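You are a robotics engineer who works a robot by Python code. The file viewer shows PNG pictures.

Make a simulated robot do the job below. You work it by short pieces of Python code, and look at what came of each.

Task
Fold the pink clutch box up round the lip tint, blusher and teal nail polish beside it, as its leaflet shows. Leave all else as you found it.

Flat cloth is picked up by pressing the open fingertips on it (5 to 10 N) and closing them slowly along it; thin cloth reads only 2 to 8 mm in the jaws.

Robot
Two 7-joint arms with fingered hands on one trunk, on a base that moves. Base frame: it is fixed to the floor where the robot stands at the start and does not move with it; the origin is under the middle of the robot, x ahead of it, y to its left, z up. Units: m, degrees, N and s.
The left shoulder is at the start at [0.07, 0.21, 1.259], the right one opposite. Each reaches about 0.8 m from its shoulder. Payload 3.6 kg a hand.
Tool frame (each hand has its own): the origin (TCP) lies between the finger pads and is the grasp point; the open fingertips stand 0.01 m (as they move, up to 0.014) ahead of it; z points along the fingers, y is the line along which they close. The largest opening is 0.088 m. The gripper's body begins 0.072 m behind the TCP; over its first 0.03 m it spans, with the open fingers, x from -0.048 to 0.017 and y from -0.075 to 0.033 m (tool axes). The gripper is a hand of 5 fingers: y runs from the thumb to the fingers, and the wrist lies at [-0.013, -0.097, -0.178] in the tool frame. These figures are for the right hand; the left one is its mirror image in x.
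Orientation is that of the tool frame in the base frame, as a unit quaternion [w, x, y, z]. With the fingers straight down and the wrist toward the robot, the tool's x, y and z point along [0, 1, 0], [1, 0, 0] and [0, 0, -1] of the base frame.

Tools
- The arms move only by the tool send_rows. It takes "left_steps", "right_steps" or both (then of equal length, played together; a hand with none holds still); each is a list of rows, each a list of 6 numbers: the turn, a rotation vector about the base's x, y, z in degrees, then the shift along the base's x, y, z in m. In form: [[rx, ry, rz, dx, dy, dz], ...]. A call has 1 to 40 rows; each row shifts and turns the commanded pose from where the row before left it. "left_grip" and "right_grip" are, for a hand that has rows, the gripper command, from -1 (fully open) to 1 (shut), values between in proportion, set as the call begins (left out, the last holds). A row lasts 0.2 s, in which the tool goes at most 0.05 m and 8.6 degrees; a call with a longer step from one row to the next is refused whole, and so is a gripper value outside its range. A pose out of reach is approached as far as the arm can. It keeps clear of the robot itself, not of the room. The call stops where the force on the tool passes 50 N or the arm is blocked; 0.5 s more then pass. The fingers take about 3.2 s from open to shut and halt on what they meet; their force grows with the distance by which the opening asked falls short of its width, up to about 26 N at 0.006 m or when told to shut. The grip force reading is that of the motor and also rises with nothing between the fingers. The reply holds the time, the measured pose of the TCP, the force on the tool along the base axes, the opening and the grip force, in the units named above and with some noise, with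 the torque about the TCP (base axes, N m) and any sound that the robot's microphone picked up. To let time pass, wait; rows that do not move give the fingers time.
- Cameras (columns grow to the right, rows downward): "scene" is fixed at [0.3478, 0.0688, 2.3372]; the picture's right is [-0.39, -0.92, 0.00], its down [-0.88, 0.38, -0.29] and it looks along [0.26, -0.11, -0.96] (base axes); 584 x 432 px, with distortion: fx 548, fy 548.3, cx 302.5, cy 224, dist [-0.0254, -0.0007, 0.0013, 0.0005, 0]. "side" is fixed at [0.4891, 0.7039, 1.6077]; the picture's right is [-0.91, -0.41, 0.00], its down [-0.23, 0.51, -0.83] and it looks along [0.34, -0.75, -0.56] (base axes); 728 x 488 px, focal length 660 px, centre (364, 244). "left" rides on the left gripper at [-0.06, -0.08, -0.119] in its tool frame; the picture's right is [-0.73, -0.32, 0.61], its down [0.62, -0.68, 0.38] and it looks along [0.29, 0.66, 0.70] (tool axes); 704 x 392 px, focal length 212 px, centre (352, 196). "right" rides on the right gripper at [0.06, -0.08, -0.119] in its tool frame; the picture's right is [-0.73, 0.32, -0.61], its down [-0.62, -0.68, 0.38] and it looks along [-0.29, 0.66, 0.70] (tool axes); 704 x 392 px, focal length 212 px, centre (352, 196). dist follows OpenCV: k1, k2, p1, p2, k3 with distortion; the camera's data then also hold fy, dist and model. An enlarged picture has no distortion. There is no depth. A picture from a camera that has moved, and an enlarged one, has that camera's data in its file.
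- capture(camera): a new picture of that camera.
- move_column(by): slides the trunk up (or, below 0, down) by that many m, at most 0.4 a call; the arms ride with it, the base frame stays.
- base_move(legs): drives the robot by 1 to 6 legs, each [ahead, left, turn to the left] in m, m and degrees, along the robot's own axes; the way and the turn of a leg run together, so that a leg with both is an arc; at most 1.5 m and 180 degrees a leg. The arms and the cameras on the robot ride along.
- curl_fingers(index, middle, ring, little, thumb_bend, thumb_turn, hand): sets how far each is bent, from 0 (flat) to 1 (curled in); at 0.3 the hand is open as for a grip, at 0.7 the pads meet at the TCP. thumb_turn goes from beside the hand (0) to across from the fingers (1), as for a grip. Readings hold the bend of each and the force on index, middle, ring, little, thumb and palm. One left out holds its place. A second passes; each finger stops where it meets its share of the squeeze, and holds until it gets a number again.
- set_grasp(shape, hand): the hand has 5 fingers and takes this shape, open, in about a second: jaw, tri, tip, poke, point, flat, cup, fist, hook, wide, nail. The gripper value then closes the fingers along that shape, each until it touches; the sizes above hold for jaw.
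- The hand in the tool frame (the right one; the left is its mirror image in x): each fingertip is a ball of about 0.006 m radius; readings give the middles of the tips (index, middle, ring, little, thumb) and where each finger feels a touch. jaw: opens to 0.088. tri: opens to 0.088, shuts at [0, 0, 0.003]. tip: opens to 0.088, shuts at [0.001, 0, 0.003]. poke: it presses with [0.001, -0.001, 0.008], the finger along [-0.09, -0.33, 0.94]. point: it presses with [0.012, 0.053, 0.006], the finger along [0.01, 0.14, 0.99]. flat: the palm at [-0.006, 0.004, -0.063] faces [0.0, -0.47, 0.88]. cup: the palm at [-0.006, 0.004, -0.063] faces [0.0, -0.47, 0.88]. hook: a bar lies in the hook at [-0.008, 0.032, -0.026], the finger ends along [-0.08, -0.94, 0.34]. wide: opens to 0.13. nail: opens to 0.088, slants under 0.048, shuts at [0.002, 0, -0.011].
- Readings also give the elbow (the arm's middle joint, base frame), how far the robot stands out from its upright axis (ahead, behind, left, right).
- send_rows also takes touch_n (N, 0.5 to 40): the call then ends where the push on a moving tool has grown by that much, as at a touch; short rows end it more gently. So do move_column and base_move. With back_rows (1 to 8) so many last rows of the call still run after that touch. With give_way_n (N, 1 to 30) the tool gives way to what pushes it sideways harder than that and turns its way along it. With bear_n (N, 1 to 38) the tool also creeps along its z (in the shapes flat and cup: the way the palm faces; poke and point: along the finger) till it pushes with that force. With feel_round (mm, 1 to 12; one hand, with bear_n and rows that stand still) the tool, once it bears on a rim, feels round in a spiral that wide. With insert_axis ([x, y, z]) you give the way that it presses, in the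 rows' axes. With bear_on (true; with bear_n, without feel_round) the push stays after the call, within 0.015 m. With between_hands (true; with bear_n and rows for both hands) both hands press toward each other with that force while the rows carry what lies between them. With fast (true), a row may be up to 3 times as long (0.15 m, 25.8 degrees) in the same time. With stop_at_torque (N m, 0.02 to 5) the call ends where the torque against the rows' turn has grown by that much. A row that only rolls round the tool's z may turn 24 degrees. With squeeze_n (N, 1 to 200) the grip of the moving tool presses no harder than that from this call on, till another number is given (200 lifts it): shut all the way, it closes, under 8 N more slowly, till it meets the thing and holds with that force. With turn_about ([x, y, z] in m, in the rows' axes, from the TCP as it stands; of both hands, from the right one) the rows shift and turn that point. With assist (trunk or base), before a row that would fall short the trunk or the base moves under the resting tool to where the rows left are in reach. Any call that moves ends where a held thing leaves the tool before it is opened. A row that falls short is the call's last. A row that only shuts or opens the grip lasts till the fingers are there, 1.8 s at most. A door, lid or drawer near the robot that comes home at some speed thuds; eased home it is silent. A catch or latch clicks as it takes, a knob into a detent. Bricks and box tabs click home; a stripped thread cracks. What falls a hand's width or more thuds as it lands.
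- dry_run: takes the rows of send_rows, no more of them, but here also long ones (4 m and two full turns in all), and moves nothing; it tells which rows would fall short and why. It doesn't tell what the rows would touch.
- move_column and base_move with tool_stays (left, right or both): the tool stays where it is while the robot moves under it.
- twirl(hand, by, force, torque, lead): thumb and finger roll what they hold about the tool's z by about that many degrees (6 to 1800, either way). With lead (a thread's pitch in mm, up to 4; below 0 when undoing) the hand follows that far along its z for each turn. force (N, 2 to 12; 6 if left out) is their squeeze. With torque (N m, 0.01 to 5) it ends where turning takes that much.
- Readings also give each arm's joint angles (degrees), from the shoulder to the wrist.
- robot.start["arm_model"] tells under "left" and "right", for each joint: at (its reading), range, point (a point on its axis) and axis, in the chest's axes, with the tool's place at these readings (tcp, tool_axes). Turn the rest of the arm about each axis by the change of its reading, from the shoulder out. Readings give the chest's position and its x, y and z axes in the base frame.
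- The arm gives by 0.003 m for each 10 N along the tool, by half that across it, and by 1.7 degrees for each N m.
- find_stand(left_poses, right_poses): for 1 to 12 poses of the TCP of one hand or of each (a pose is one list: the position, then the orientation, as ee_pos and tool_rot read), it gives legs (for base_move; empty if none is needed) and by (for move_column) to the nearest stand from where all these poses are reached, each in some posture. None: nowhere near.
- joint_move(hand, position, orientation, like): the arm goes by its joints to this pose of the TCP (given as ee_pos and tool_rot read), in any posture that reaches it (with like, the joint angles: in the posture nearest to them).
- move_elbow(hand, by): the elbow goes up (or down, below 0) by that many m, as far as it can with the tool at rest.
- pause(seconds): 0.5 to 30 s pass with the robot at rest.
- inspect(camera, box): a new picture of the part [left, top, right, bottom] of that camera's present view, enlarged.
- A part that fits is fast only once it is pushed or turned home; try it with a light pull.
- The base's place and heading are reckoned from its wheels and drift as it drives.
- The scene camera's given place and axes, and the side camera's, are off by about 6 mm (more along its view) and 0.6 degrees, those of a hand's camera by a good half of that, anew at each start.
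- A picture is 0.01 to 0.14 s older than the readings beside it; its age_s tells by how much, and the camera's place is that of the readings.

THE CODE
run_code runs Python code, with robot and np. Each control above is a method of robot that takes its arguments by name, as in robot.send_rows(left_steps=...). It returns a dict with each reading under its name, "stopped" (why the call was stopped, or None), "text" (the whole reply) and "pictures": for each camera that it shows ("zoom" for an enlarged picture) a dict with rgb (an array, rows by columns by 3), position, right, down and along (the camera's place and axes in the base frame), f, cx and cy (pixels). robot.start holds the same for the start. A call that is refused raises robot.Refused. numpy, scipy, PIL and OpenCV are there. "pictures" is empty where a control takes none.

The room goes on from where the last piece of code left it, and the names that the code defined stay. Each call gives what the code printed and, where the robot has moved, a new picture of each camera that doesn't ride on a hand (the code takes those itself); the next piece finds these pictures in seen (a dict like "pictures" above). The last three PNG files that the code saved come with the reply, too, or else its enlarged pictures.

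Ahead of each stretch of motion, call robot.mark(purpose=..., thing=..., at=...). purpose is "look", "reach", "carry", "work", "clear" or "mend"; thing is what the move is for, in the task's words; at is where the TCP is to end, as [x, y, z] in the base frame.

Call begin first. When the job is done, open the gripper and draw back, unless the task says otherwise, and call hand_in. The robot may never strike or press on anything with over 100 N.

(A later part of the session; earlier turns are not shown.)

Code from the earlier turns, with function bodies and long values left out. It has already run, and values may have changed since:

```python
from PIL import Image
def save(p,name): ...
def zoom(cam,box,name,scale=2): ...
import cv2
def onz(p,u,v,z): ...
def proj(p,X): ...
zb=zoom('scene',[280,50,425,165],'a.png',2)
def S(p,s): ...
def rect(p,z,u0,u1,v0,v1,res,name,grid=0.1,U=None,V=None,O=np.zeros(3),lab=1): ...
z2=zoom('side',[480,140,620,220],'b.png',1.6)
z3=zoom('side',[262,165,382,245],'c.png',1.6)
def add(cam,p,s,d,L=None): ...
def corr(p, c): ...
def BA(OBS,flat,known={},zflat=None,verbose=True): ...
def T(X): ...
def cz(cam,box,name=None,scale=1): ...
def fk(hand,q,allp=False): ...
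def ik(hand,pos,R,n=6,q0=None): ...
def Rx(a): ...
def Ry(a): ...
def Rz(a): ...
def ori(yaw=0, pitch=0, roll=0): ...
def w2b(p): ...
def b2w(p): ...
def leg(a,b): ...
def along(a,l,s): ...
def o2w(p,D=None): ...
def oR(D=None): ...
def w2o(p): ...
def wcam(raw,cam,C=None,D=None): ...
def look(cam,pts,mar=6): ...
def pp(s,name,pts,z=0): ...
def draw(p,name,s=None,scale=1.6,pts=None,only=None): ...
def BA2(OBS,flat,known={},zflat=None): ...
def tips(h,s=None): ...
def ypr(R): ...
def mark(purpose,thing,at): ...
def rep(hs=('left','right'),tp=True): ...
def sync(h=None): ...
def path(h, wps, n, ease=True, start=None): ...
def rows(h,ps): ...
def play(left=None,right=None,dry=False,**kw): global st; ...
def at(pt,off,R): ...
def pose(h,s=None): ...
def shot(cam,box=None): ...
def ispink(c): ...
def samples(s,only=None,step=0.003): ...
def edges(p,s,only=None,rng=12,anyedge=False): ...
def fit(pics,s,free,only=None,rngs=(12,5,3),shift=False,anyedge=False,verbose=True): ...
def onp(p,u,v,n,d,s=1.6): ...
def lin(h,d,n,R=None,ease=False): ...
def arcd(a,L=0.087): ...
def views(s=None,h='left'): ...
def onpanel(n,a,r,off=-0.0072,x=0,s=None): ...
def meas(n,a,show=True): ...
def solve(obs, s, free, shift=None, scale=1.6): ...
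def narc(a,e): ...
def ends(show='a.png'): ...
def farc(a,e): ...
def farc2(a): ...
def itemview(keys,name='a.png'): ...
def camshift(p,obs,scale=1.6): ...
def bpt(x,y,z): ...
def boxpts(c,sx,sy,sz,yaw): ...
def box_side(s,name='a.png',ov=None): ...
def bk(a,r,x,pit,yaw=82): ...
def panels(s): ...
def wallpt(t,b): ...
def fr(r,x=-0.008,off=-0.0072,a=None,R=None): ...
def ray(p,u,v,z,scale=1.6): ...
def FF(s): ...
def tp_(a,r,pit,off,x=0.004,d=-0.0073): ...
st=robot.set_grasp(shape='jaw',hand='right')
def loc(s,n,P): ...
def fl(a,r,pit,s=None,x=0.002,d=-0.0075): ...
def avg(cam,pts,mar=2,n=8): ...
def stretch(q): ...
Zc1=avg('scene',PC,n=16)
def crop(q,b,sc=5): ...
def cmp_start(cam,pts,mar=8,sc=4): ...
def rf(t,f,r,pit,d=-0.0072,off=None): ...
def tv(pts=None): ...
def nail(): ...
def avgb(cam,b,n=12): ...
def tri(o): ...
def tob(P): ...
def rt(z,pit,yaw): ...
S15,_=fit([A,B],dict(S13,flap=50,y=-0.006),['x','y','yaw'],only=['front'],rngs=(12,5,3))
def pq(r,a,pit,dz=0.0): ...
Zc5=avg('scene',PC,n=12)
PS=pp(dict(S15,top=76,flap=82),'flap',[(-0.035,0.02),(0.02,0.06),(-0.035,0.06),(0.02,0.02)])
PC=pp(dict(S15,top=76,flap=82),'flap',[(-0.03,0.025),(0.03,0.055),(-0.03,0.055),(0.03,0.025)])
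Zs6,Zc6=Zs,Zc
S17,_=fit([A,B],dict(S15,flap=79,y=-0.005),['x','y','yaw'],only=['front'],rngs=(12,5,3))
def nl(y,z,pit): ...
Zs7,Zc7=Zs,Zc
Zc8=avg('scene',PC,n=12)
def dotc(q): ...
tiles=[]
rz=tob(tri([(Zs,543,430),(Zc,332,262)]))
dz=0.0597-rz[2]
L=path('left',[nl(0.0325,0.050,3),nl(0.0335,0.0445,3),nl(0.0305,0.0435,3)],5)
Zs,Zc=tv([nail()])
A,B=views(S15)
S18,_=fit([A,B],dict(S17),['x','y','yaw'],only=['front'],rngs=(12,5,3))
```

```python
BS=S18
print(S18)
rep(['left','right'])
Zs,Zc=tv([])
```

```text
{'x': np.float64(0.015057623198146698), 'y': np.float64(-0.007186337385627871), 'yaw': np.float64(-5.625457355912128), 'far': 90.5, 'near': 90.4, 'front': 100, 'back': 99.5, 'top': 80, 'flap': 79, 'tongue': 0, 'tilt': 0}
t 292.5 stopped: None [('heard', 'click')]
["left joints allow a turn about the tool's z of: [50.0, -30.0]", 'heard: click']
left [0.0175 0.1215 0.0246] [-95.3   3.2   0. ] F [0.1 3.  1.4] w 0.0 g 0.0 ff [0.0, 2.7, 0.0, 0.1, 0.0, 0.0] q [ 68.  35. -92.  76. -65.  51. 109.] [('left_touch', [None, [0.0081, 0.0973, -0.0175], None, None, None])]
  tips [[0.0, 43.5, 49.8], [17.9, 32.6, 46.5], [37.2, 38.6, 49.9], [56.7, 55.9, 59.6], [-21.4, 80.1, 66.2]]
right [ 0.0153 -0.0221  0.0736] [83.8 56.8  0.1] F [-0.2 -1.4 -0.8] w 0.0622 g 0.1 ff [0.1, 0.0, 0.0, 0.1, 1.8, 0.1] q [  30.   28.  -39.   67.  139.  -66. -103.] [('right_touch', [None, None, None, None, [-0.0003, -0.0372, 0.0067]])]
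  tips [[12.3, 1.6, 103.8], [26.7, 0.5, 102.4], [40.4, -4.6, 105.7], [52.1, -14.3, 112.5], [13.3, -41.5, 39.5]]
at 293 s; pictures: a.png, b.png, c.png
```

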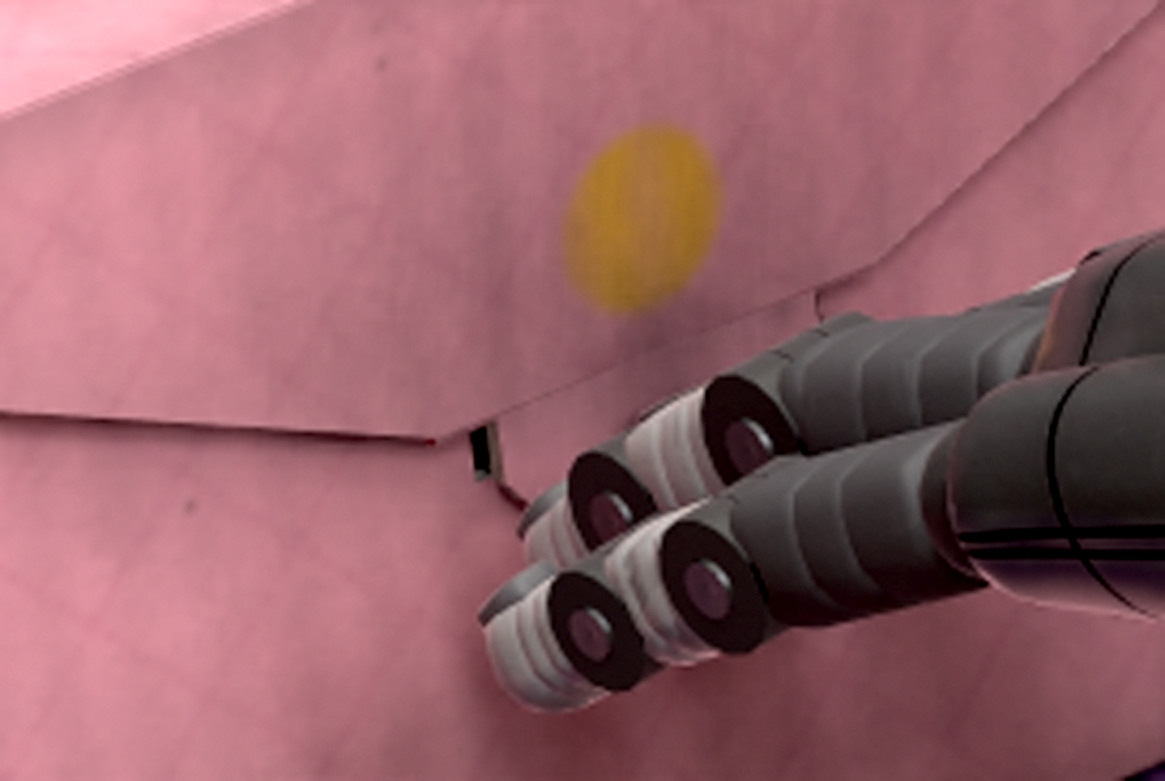

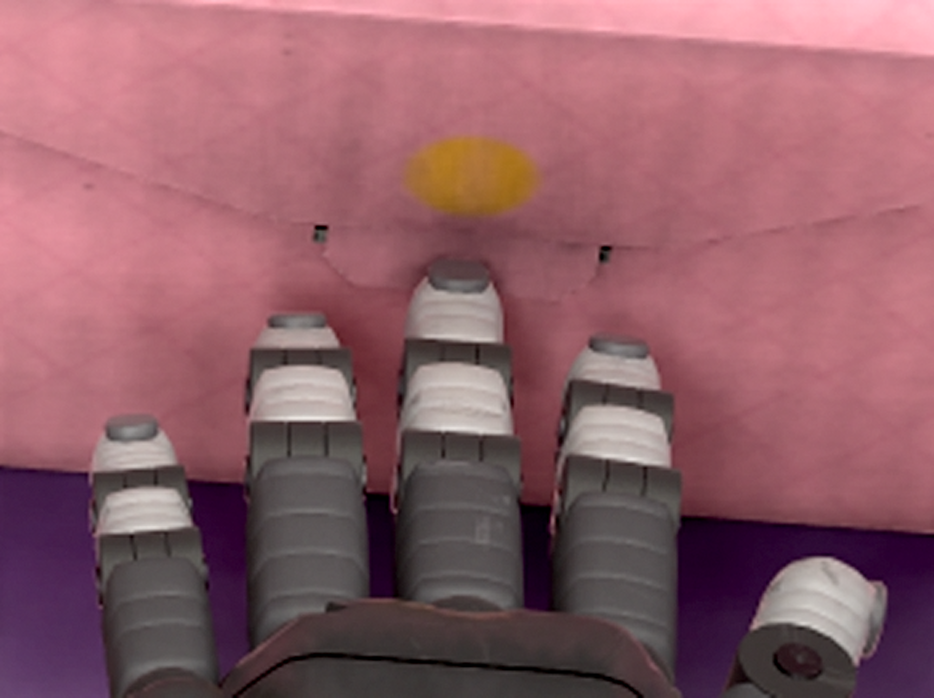

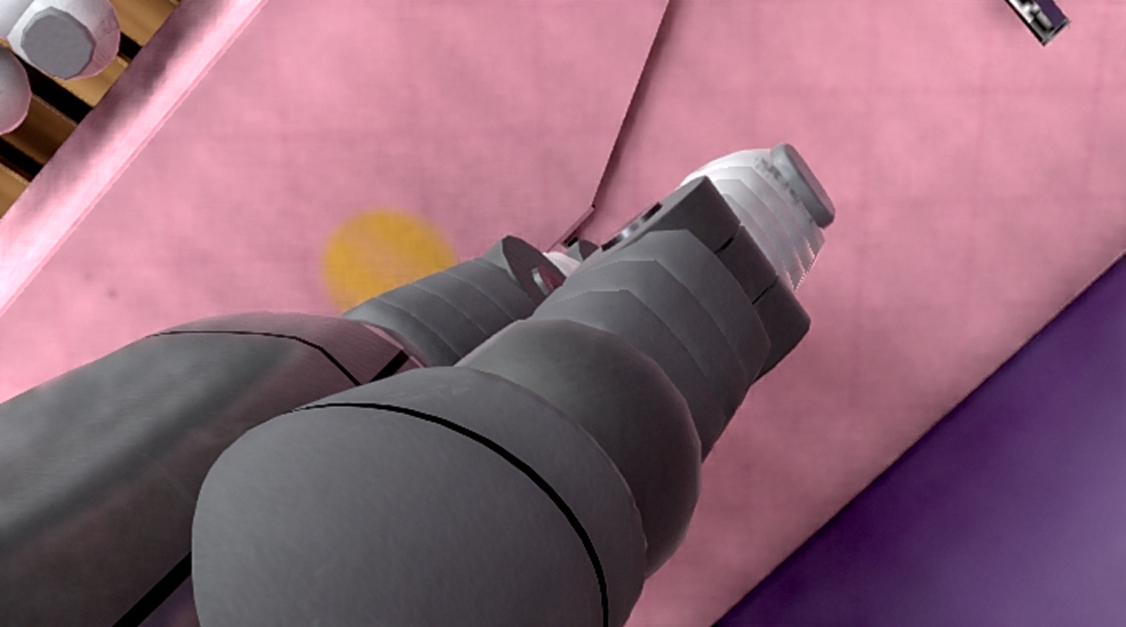

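```python
import os
print(sorted(os.listdir('pics'))[:10],len(os.listdir('pics')))
ims=[]
for k in ['zs','zi','zb','zt','zl','zd','z1','z2','z3','zl2']:
    v=globals()[k];im=np.asarray(v['rgb']).astype(np.uint8);print(k,im.shape)
    im=cv2.resize(im,(400,290));cv2.putText(im,k,(5,20),0,0.7,(0,255,0),2);ims.append(im)
ims+= [np.zeros_like(ims[0])]*2
Image.fromarray(np.vstack([np.hstack(ims[i:i+4]) for i in (0,4,8)])).save('a.png')
Image.fromarray(np.asarray(shot('scene')['rgb']).astype(np.uint8)).resize((1168,864)).save('b.png')
Image.fromarray(np.asarray(shot('side')['rgb']).astype(np.uint8)).resize((1456,976)).save('c.png')
```

```text
['000_left.json', '000_left.png', '000_right.json', '000_right.png', '000_scene.json', '000_scene.png', '000_side.json', '000_side.png', '001_scene.json', '001_scene.png'] 2336
zs (488, 728, 3)
zi (488, 728, 3)
zb (436, 584, 3)
zt (436, 584, 3)
zl (392, 704, 3)
zd (436, 584, 3)
z1 (488, 728, 3)
z2 (488, 728, 3)
z3 (488, 728, 3)
zl2 (392, 704, 3)
at 293 s; pictures: a.png, b.png, c.png
```

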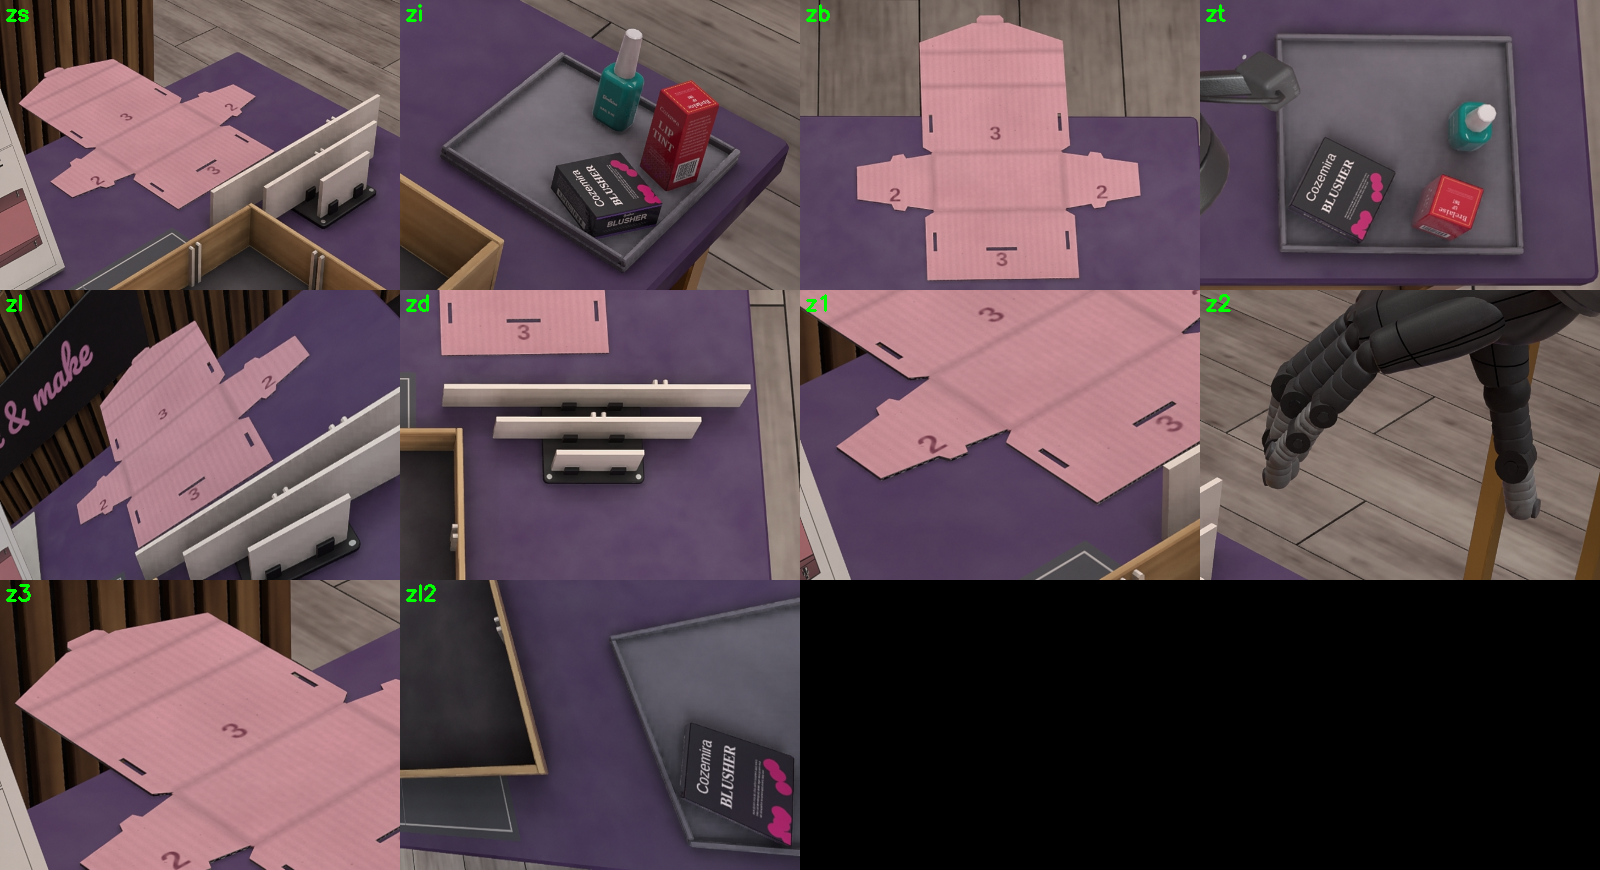

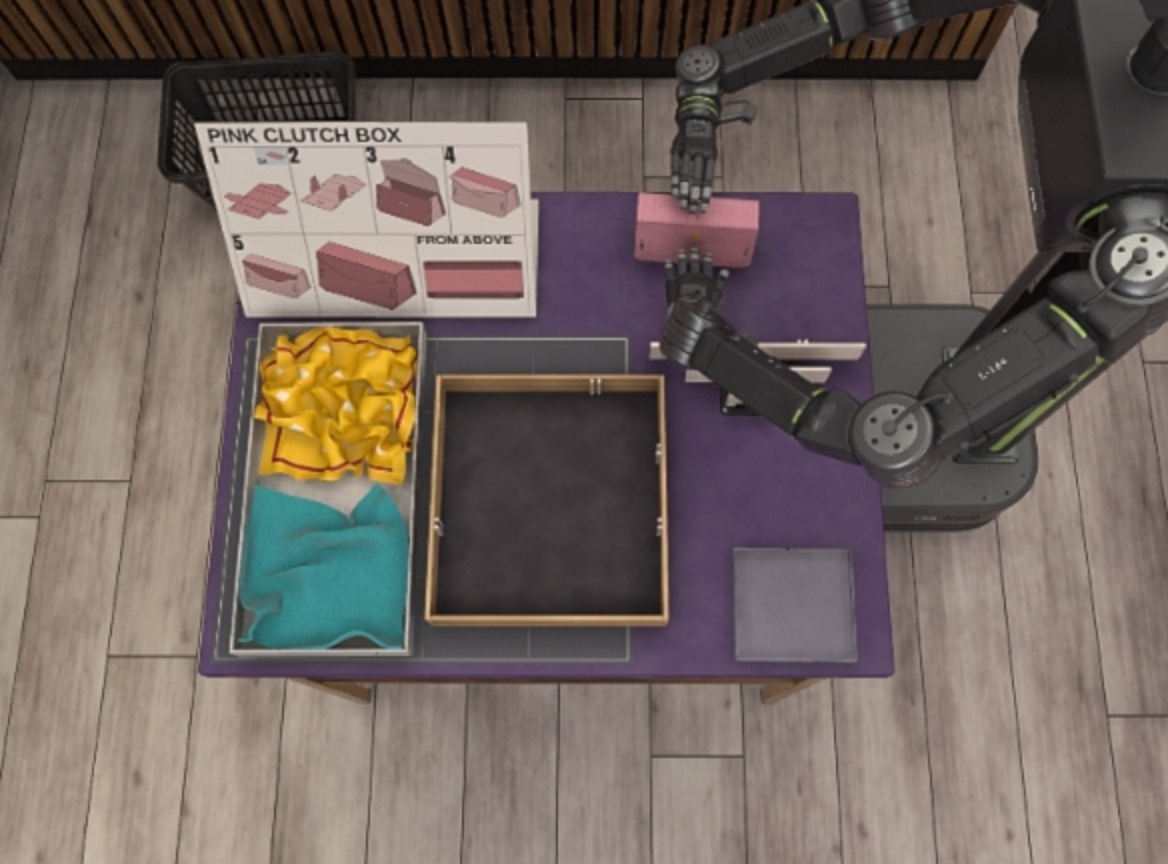

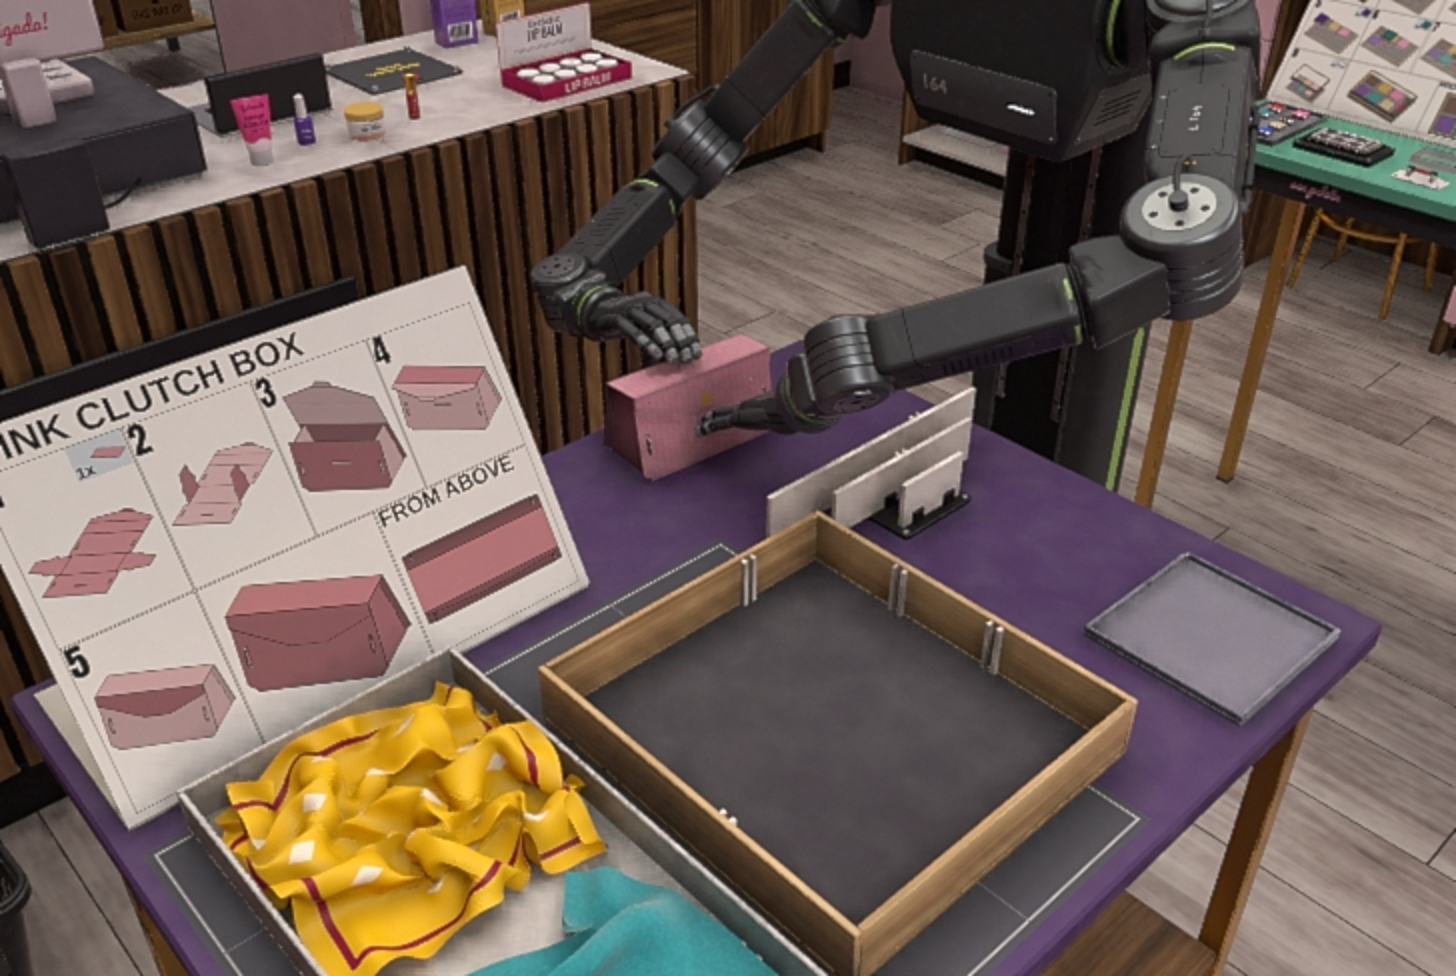

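```python
def cr(q,b,sc):
    im=np.asarray(q['rgb'],np.float32)[b[1]:b[3],b[0]:b[2]]
    lo,hi=np.percentile(im,[1,99.5]);im=np.clip((im-lo)/(hi-lo),0,1)*255
    return cv2.resize(im,None,fx=sc,fy=sc,interpolation=cv2.INTER_CUBIC).clip(0,255).astype(np.uint8)
Image.fromarray(np.vstack([cr(z3,(80,60,280,160),6),cr(zb,(228,15,328,65),12)])).save('a.png')
def av(cam,b,n=6): return {'rgb':np.mean([np.asarray(shot(cam,b)['rgb'],float) for _ in range(n)],0)}
i4=av('side',[135,165,265,252]);i5=av('side',[40,275,210,389])
Image.fromarray(cr(i4,(0,0,728,488),2)).save('b.png');Image.fromarray(cr(i5,(0,0,728,488),2)).save('c.png')
```

```text
at 293 s; pictures: a.png, b.png, c.png
```

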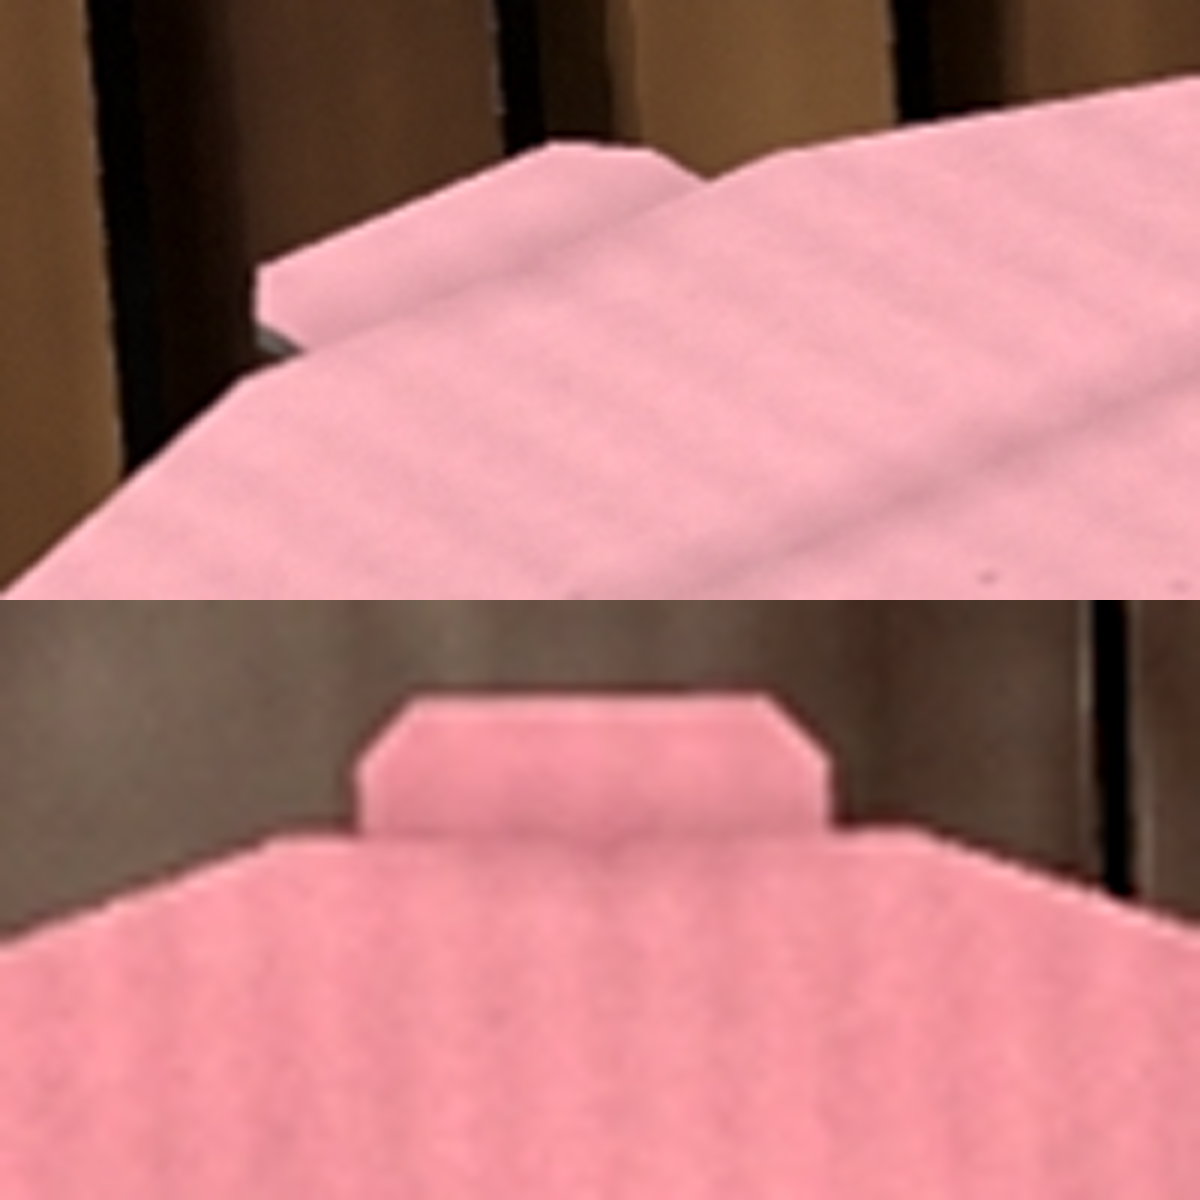

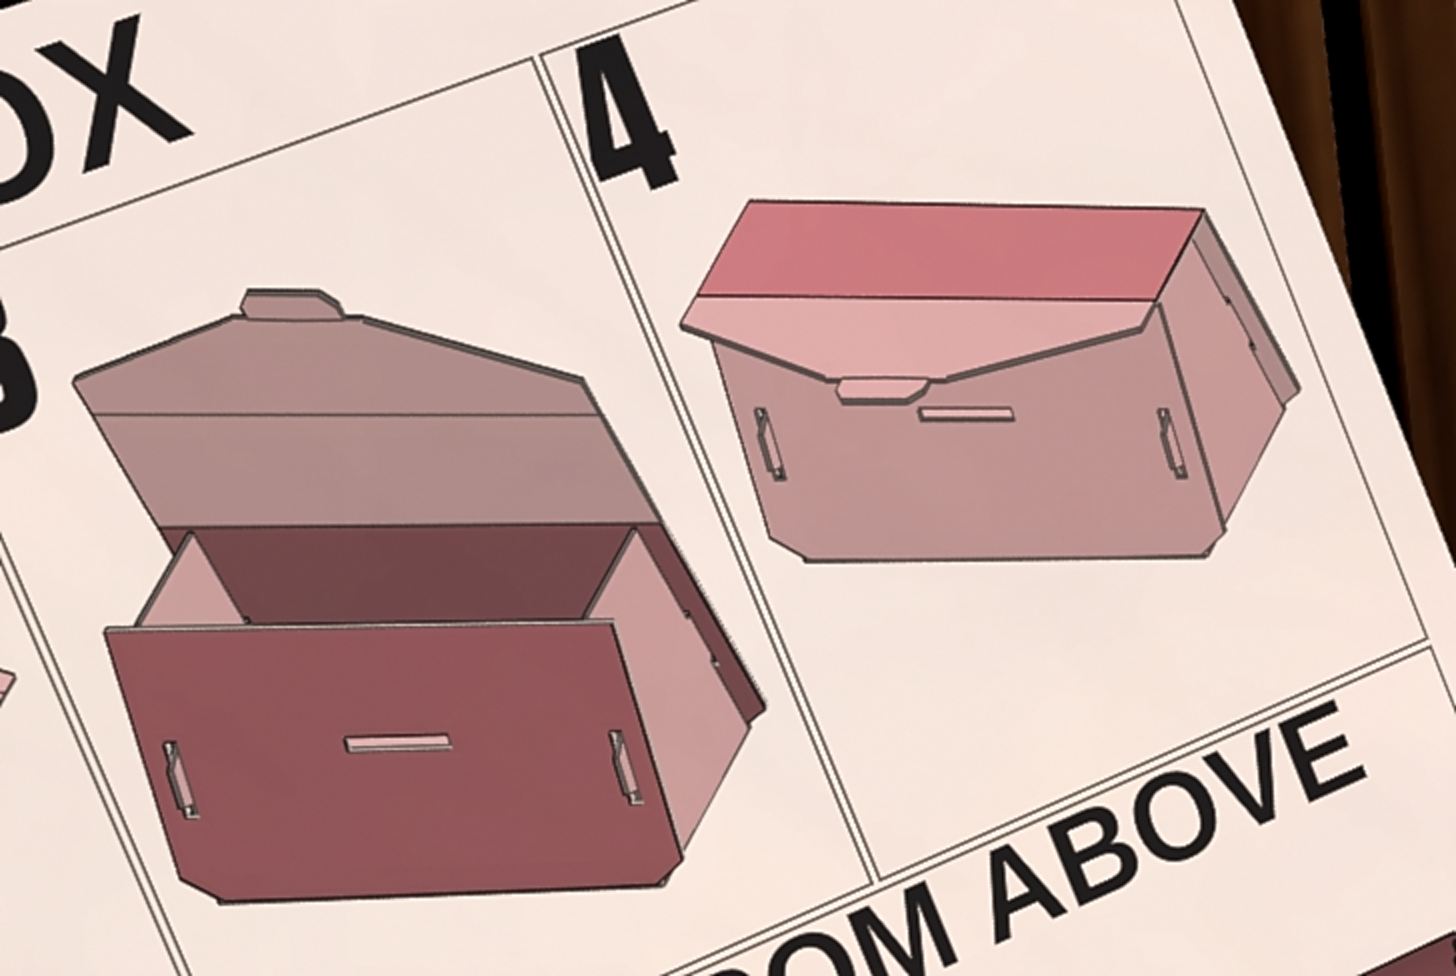

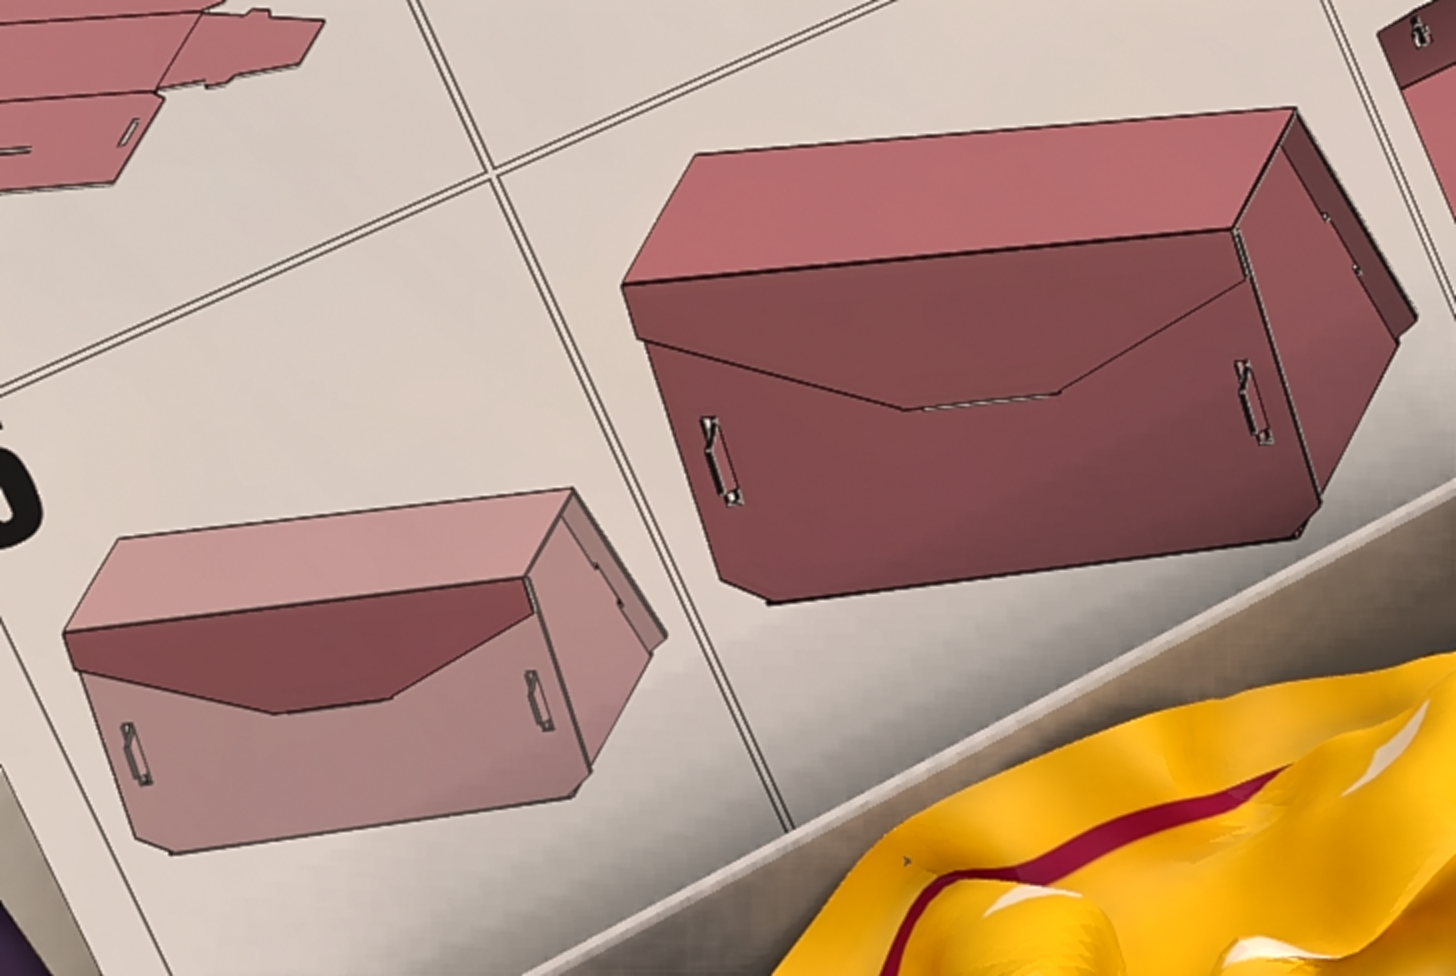

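```python
ims=[]
for k in ['Zs0','Zs1','Zs2','Zs3','Zs4','Zs5','Zs6','Zs7','Zs8']:
    v=globals()[k];im=np.asarray(stretch(v)['rgb']).astype(np.uint8)
    im=cv2.resize(im,(582,390));cv2.putText(im,k,(5,20),0,0.7,(0,255,0),2);ims.append(im)
Image.fromarray(np.vstack([np.hstack(ims[i:i+3]) for i in (0,3,6)])).save('a.png')
Image.fromarray(np.vstack([cv2.resize(np.asarray(shot(c)['rgb']).astype(np.uint8),None,fx=1.8,fy=1.8,interpolation=cv2.INTER_CUBIC) for c in ('left','right')])).save('b.png')
Image.fromarray(cr(z2,(0,0,728,488),2)).save('c.png')
print(st['text'])
for h in ('left','right'): print(h,[j['range'] for j in robot.start['arm_model'][h]['joints']] if 'joints' in robot.start['arm_model'][h] else robot.start['arm_model'][h])
```

```text
time: 292.5
left_ee_pos: [0.8834, -0.2966, 0.8851]
left_tool_rot: [0.024, 0.852, 0.522, 0.015]
left_wrist_force: [-2.8, 1.2, 1.4]
left_ft_torque: [-0.08, -0.15, 0.03]
left_width: 0.0
left_grasp_force: 0.0
left_shape: flat
left_bend: [0.0, 0.0, 0.01, 0.0, 0.7, 0.0]
left_finger forces: [0.0, 2.7, 0.0, 0.1, 0.0, 0.0]
left_fingertips: [[-0.0101, 0.0806, -0.0206], [0.0087, 0.0896, -0.0168], [0.0274, 0.082, -0.0206], [0.0452, 0.0635, -0.0314], [-0.0348, 0.0471, -0.039]]
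left_touch: [-, [0.0081, 0.0973, -0.0175], -, -, -]
left_joint angles: [67.7, 35.0, -92.0, 76.5, -64.7, 50.7, 109.1]
left_elbow: [0.5531, -0.3769, 1.158]
right_ee_pos: [1.0166, -0.3561, 0.9331]
right_tool_rot: [-0.246, -0.454, 0.754, 0.407]
right_wrist_force: [1.2, -0.7, -0.8]
right_ft_torque: [0.0, -0.04, 0.02]
right_width: 0.0622
right_grasp_force: 0.1
right_shape: jaw
right_bend: [0.41, 0.41, 0.41, 0.42, 0.42, 0.99]
right_finger forces: [0.1, 0.0, 0.0, 0.1, 1.8, 0.1]
right_fingertips: [[0.0056, 0.038, 0.0029], [-0.0089, 0.0371, 0.004], [-0.023, 0.0379, -0.0008], [-0.0357, 0.039, -0.0115], [-0.0002, -0.0392, 0.0024]]
right_touch: [-, -, -, -, [-0.0003, -0.0372, 0.0067]]
right_joint angles: [29.7, 28.3, -39.4, 67.2, 139.0, -66.0, -103.3]
right_elbow: [1.1682, -0.72, 1.0257]
left joints allow a turn about the tool's z of: [50.0, -30.0]
trunk travel left (down, up): [-0.794, 0.146]
robot x, y, heading: [0.7709, -0.8041, 67.8]
stands out: [0.589, 0.267, 0.429, 0.415]
chest position: [0.7707, -0.8036, 1.2588]
chest axes: [[0.3777, 0.9259, -0.0029], [-0.9259, 0.3777, 0.0002], [0.0013, 0.0026, 1.0]]
heard: click
left {'at': [109.82, 10.98, -94.74, 85.32, 73.61, -80.87, 76.39], 'range': [[-66.0, 170.0], [-23.0, 147.0], [-147.0, 147.0], [2.0, 144.0], [-164.0, 164.0], [-81.0, 81.0], [-172.0, 172.0]], 'point': [[0.0675, 0.1442, 0.0001], [0.0675, 0.2121, 0.0], [0.1524, 0.2297, 0.0308], [0.3566, 0.2422, 0.1022], [0.4091, 0.1607, 0.1134], [0.4648, -0.0294, 0.1166], [0.4981, -0.0294, 0.0727]], 'axis': [[0.0, -1.0, 0.0014], [-0.341, 0.0014, 0.9401], [-0.9229, -0.191, -0.3345], [0.325, 0.0798, -0.9423], [-0.2813, 0.9595, -0.0157], [-0.7745, -0.2367, -0.5867], [-0.6041, 0.0013, 0.7969]], 'slides': [False, False, False, False, False, False, False], 'tcp': [0.5622, -0.0422, -0.061], 'tool_axes':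 [[-0.0004, 1.0, -0.0019], [1.0, 0.0004, 0.0029], [0.0029, -0.0019, -1.0]]}
right {'at': [-38.6, 50.91, 49.26, 144.06, 60.6, -80.9, 20.57], 'range': [[-66.0, 170.0], [-23.0, 147.0], [-147.0, 147.0], [2.0, 144.0], [-164.0, 164.0], [-81.0, 81.0], [-172.0, 172.0]], 'point': [[0.0675, -0.1405, 0.0005], [0.0675, -0.2085, 0.0006], [0.0314, -0.28, -0.0447], [-0.0273, -0.4607, -0.1489], [0.0642, -0.4527, -0.1159], [0.229, -0.3837, -0.0305], [0.2622, -0.3837, -0.0744]], 'axis': [[0.0, -1.0, 0.0014], [-0.7828, 0.0009, 0.6223], [-0.3924, -0.7768, -0.4925], [-0.2779, -0.4103, 0.8686], [0.8323, 0.3485, 0.431], [0.2814, -0.9356, 0.2132], [0.6031, -0.0004, -0.7976]], 'slides': [False, False, False, False, False, False, False], 'tcp': [0.3262, -0.3712, -0.2082], 'tool_axes': [[-0.0013, 1.0, -0.0014], [1.0, 0.0013, 0.0016], [0.0016, -0.0014, -1.0]]}
at 293 s; pictures: a.png, b.png, c.png
```

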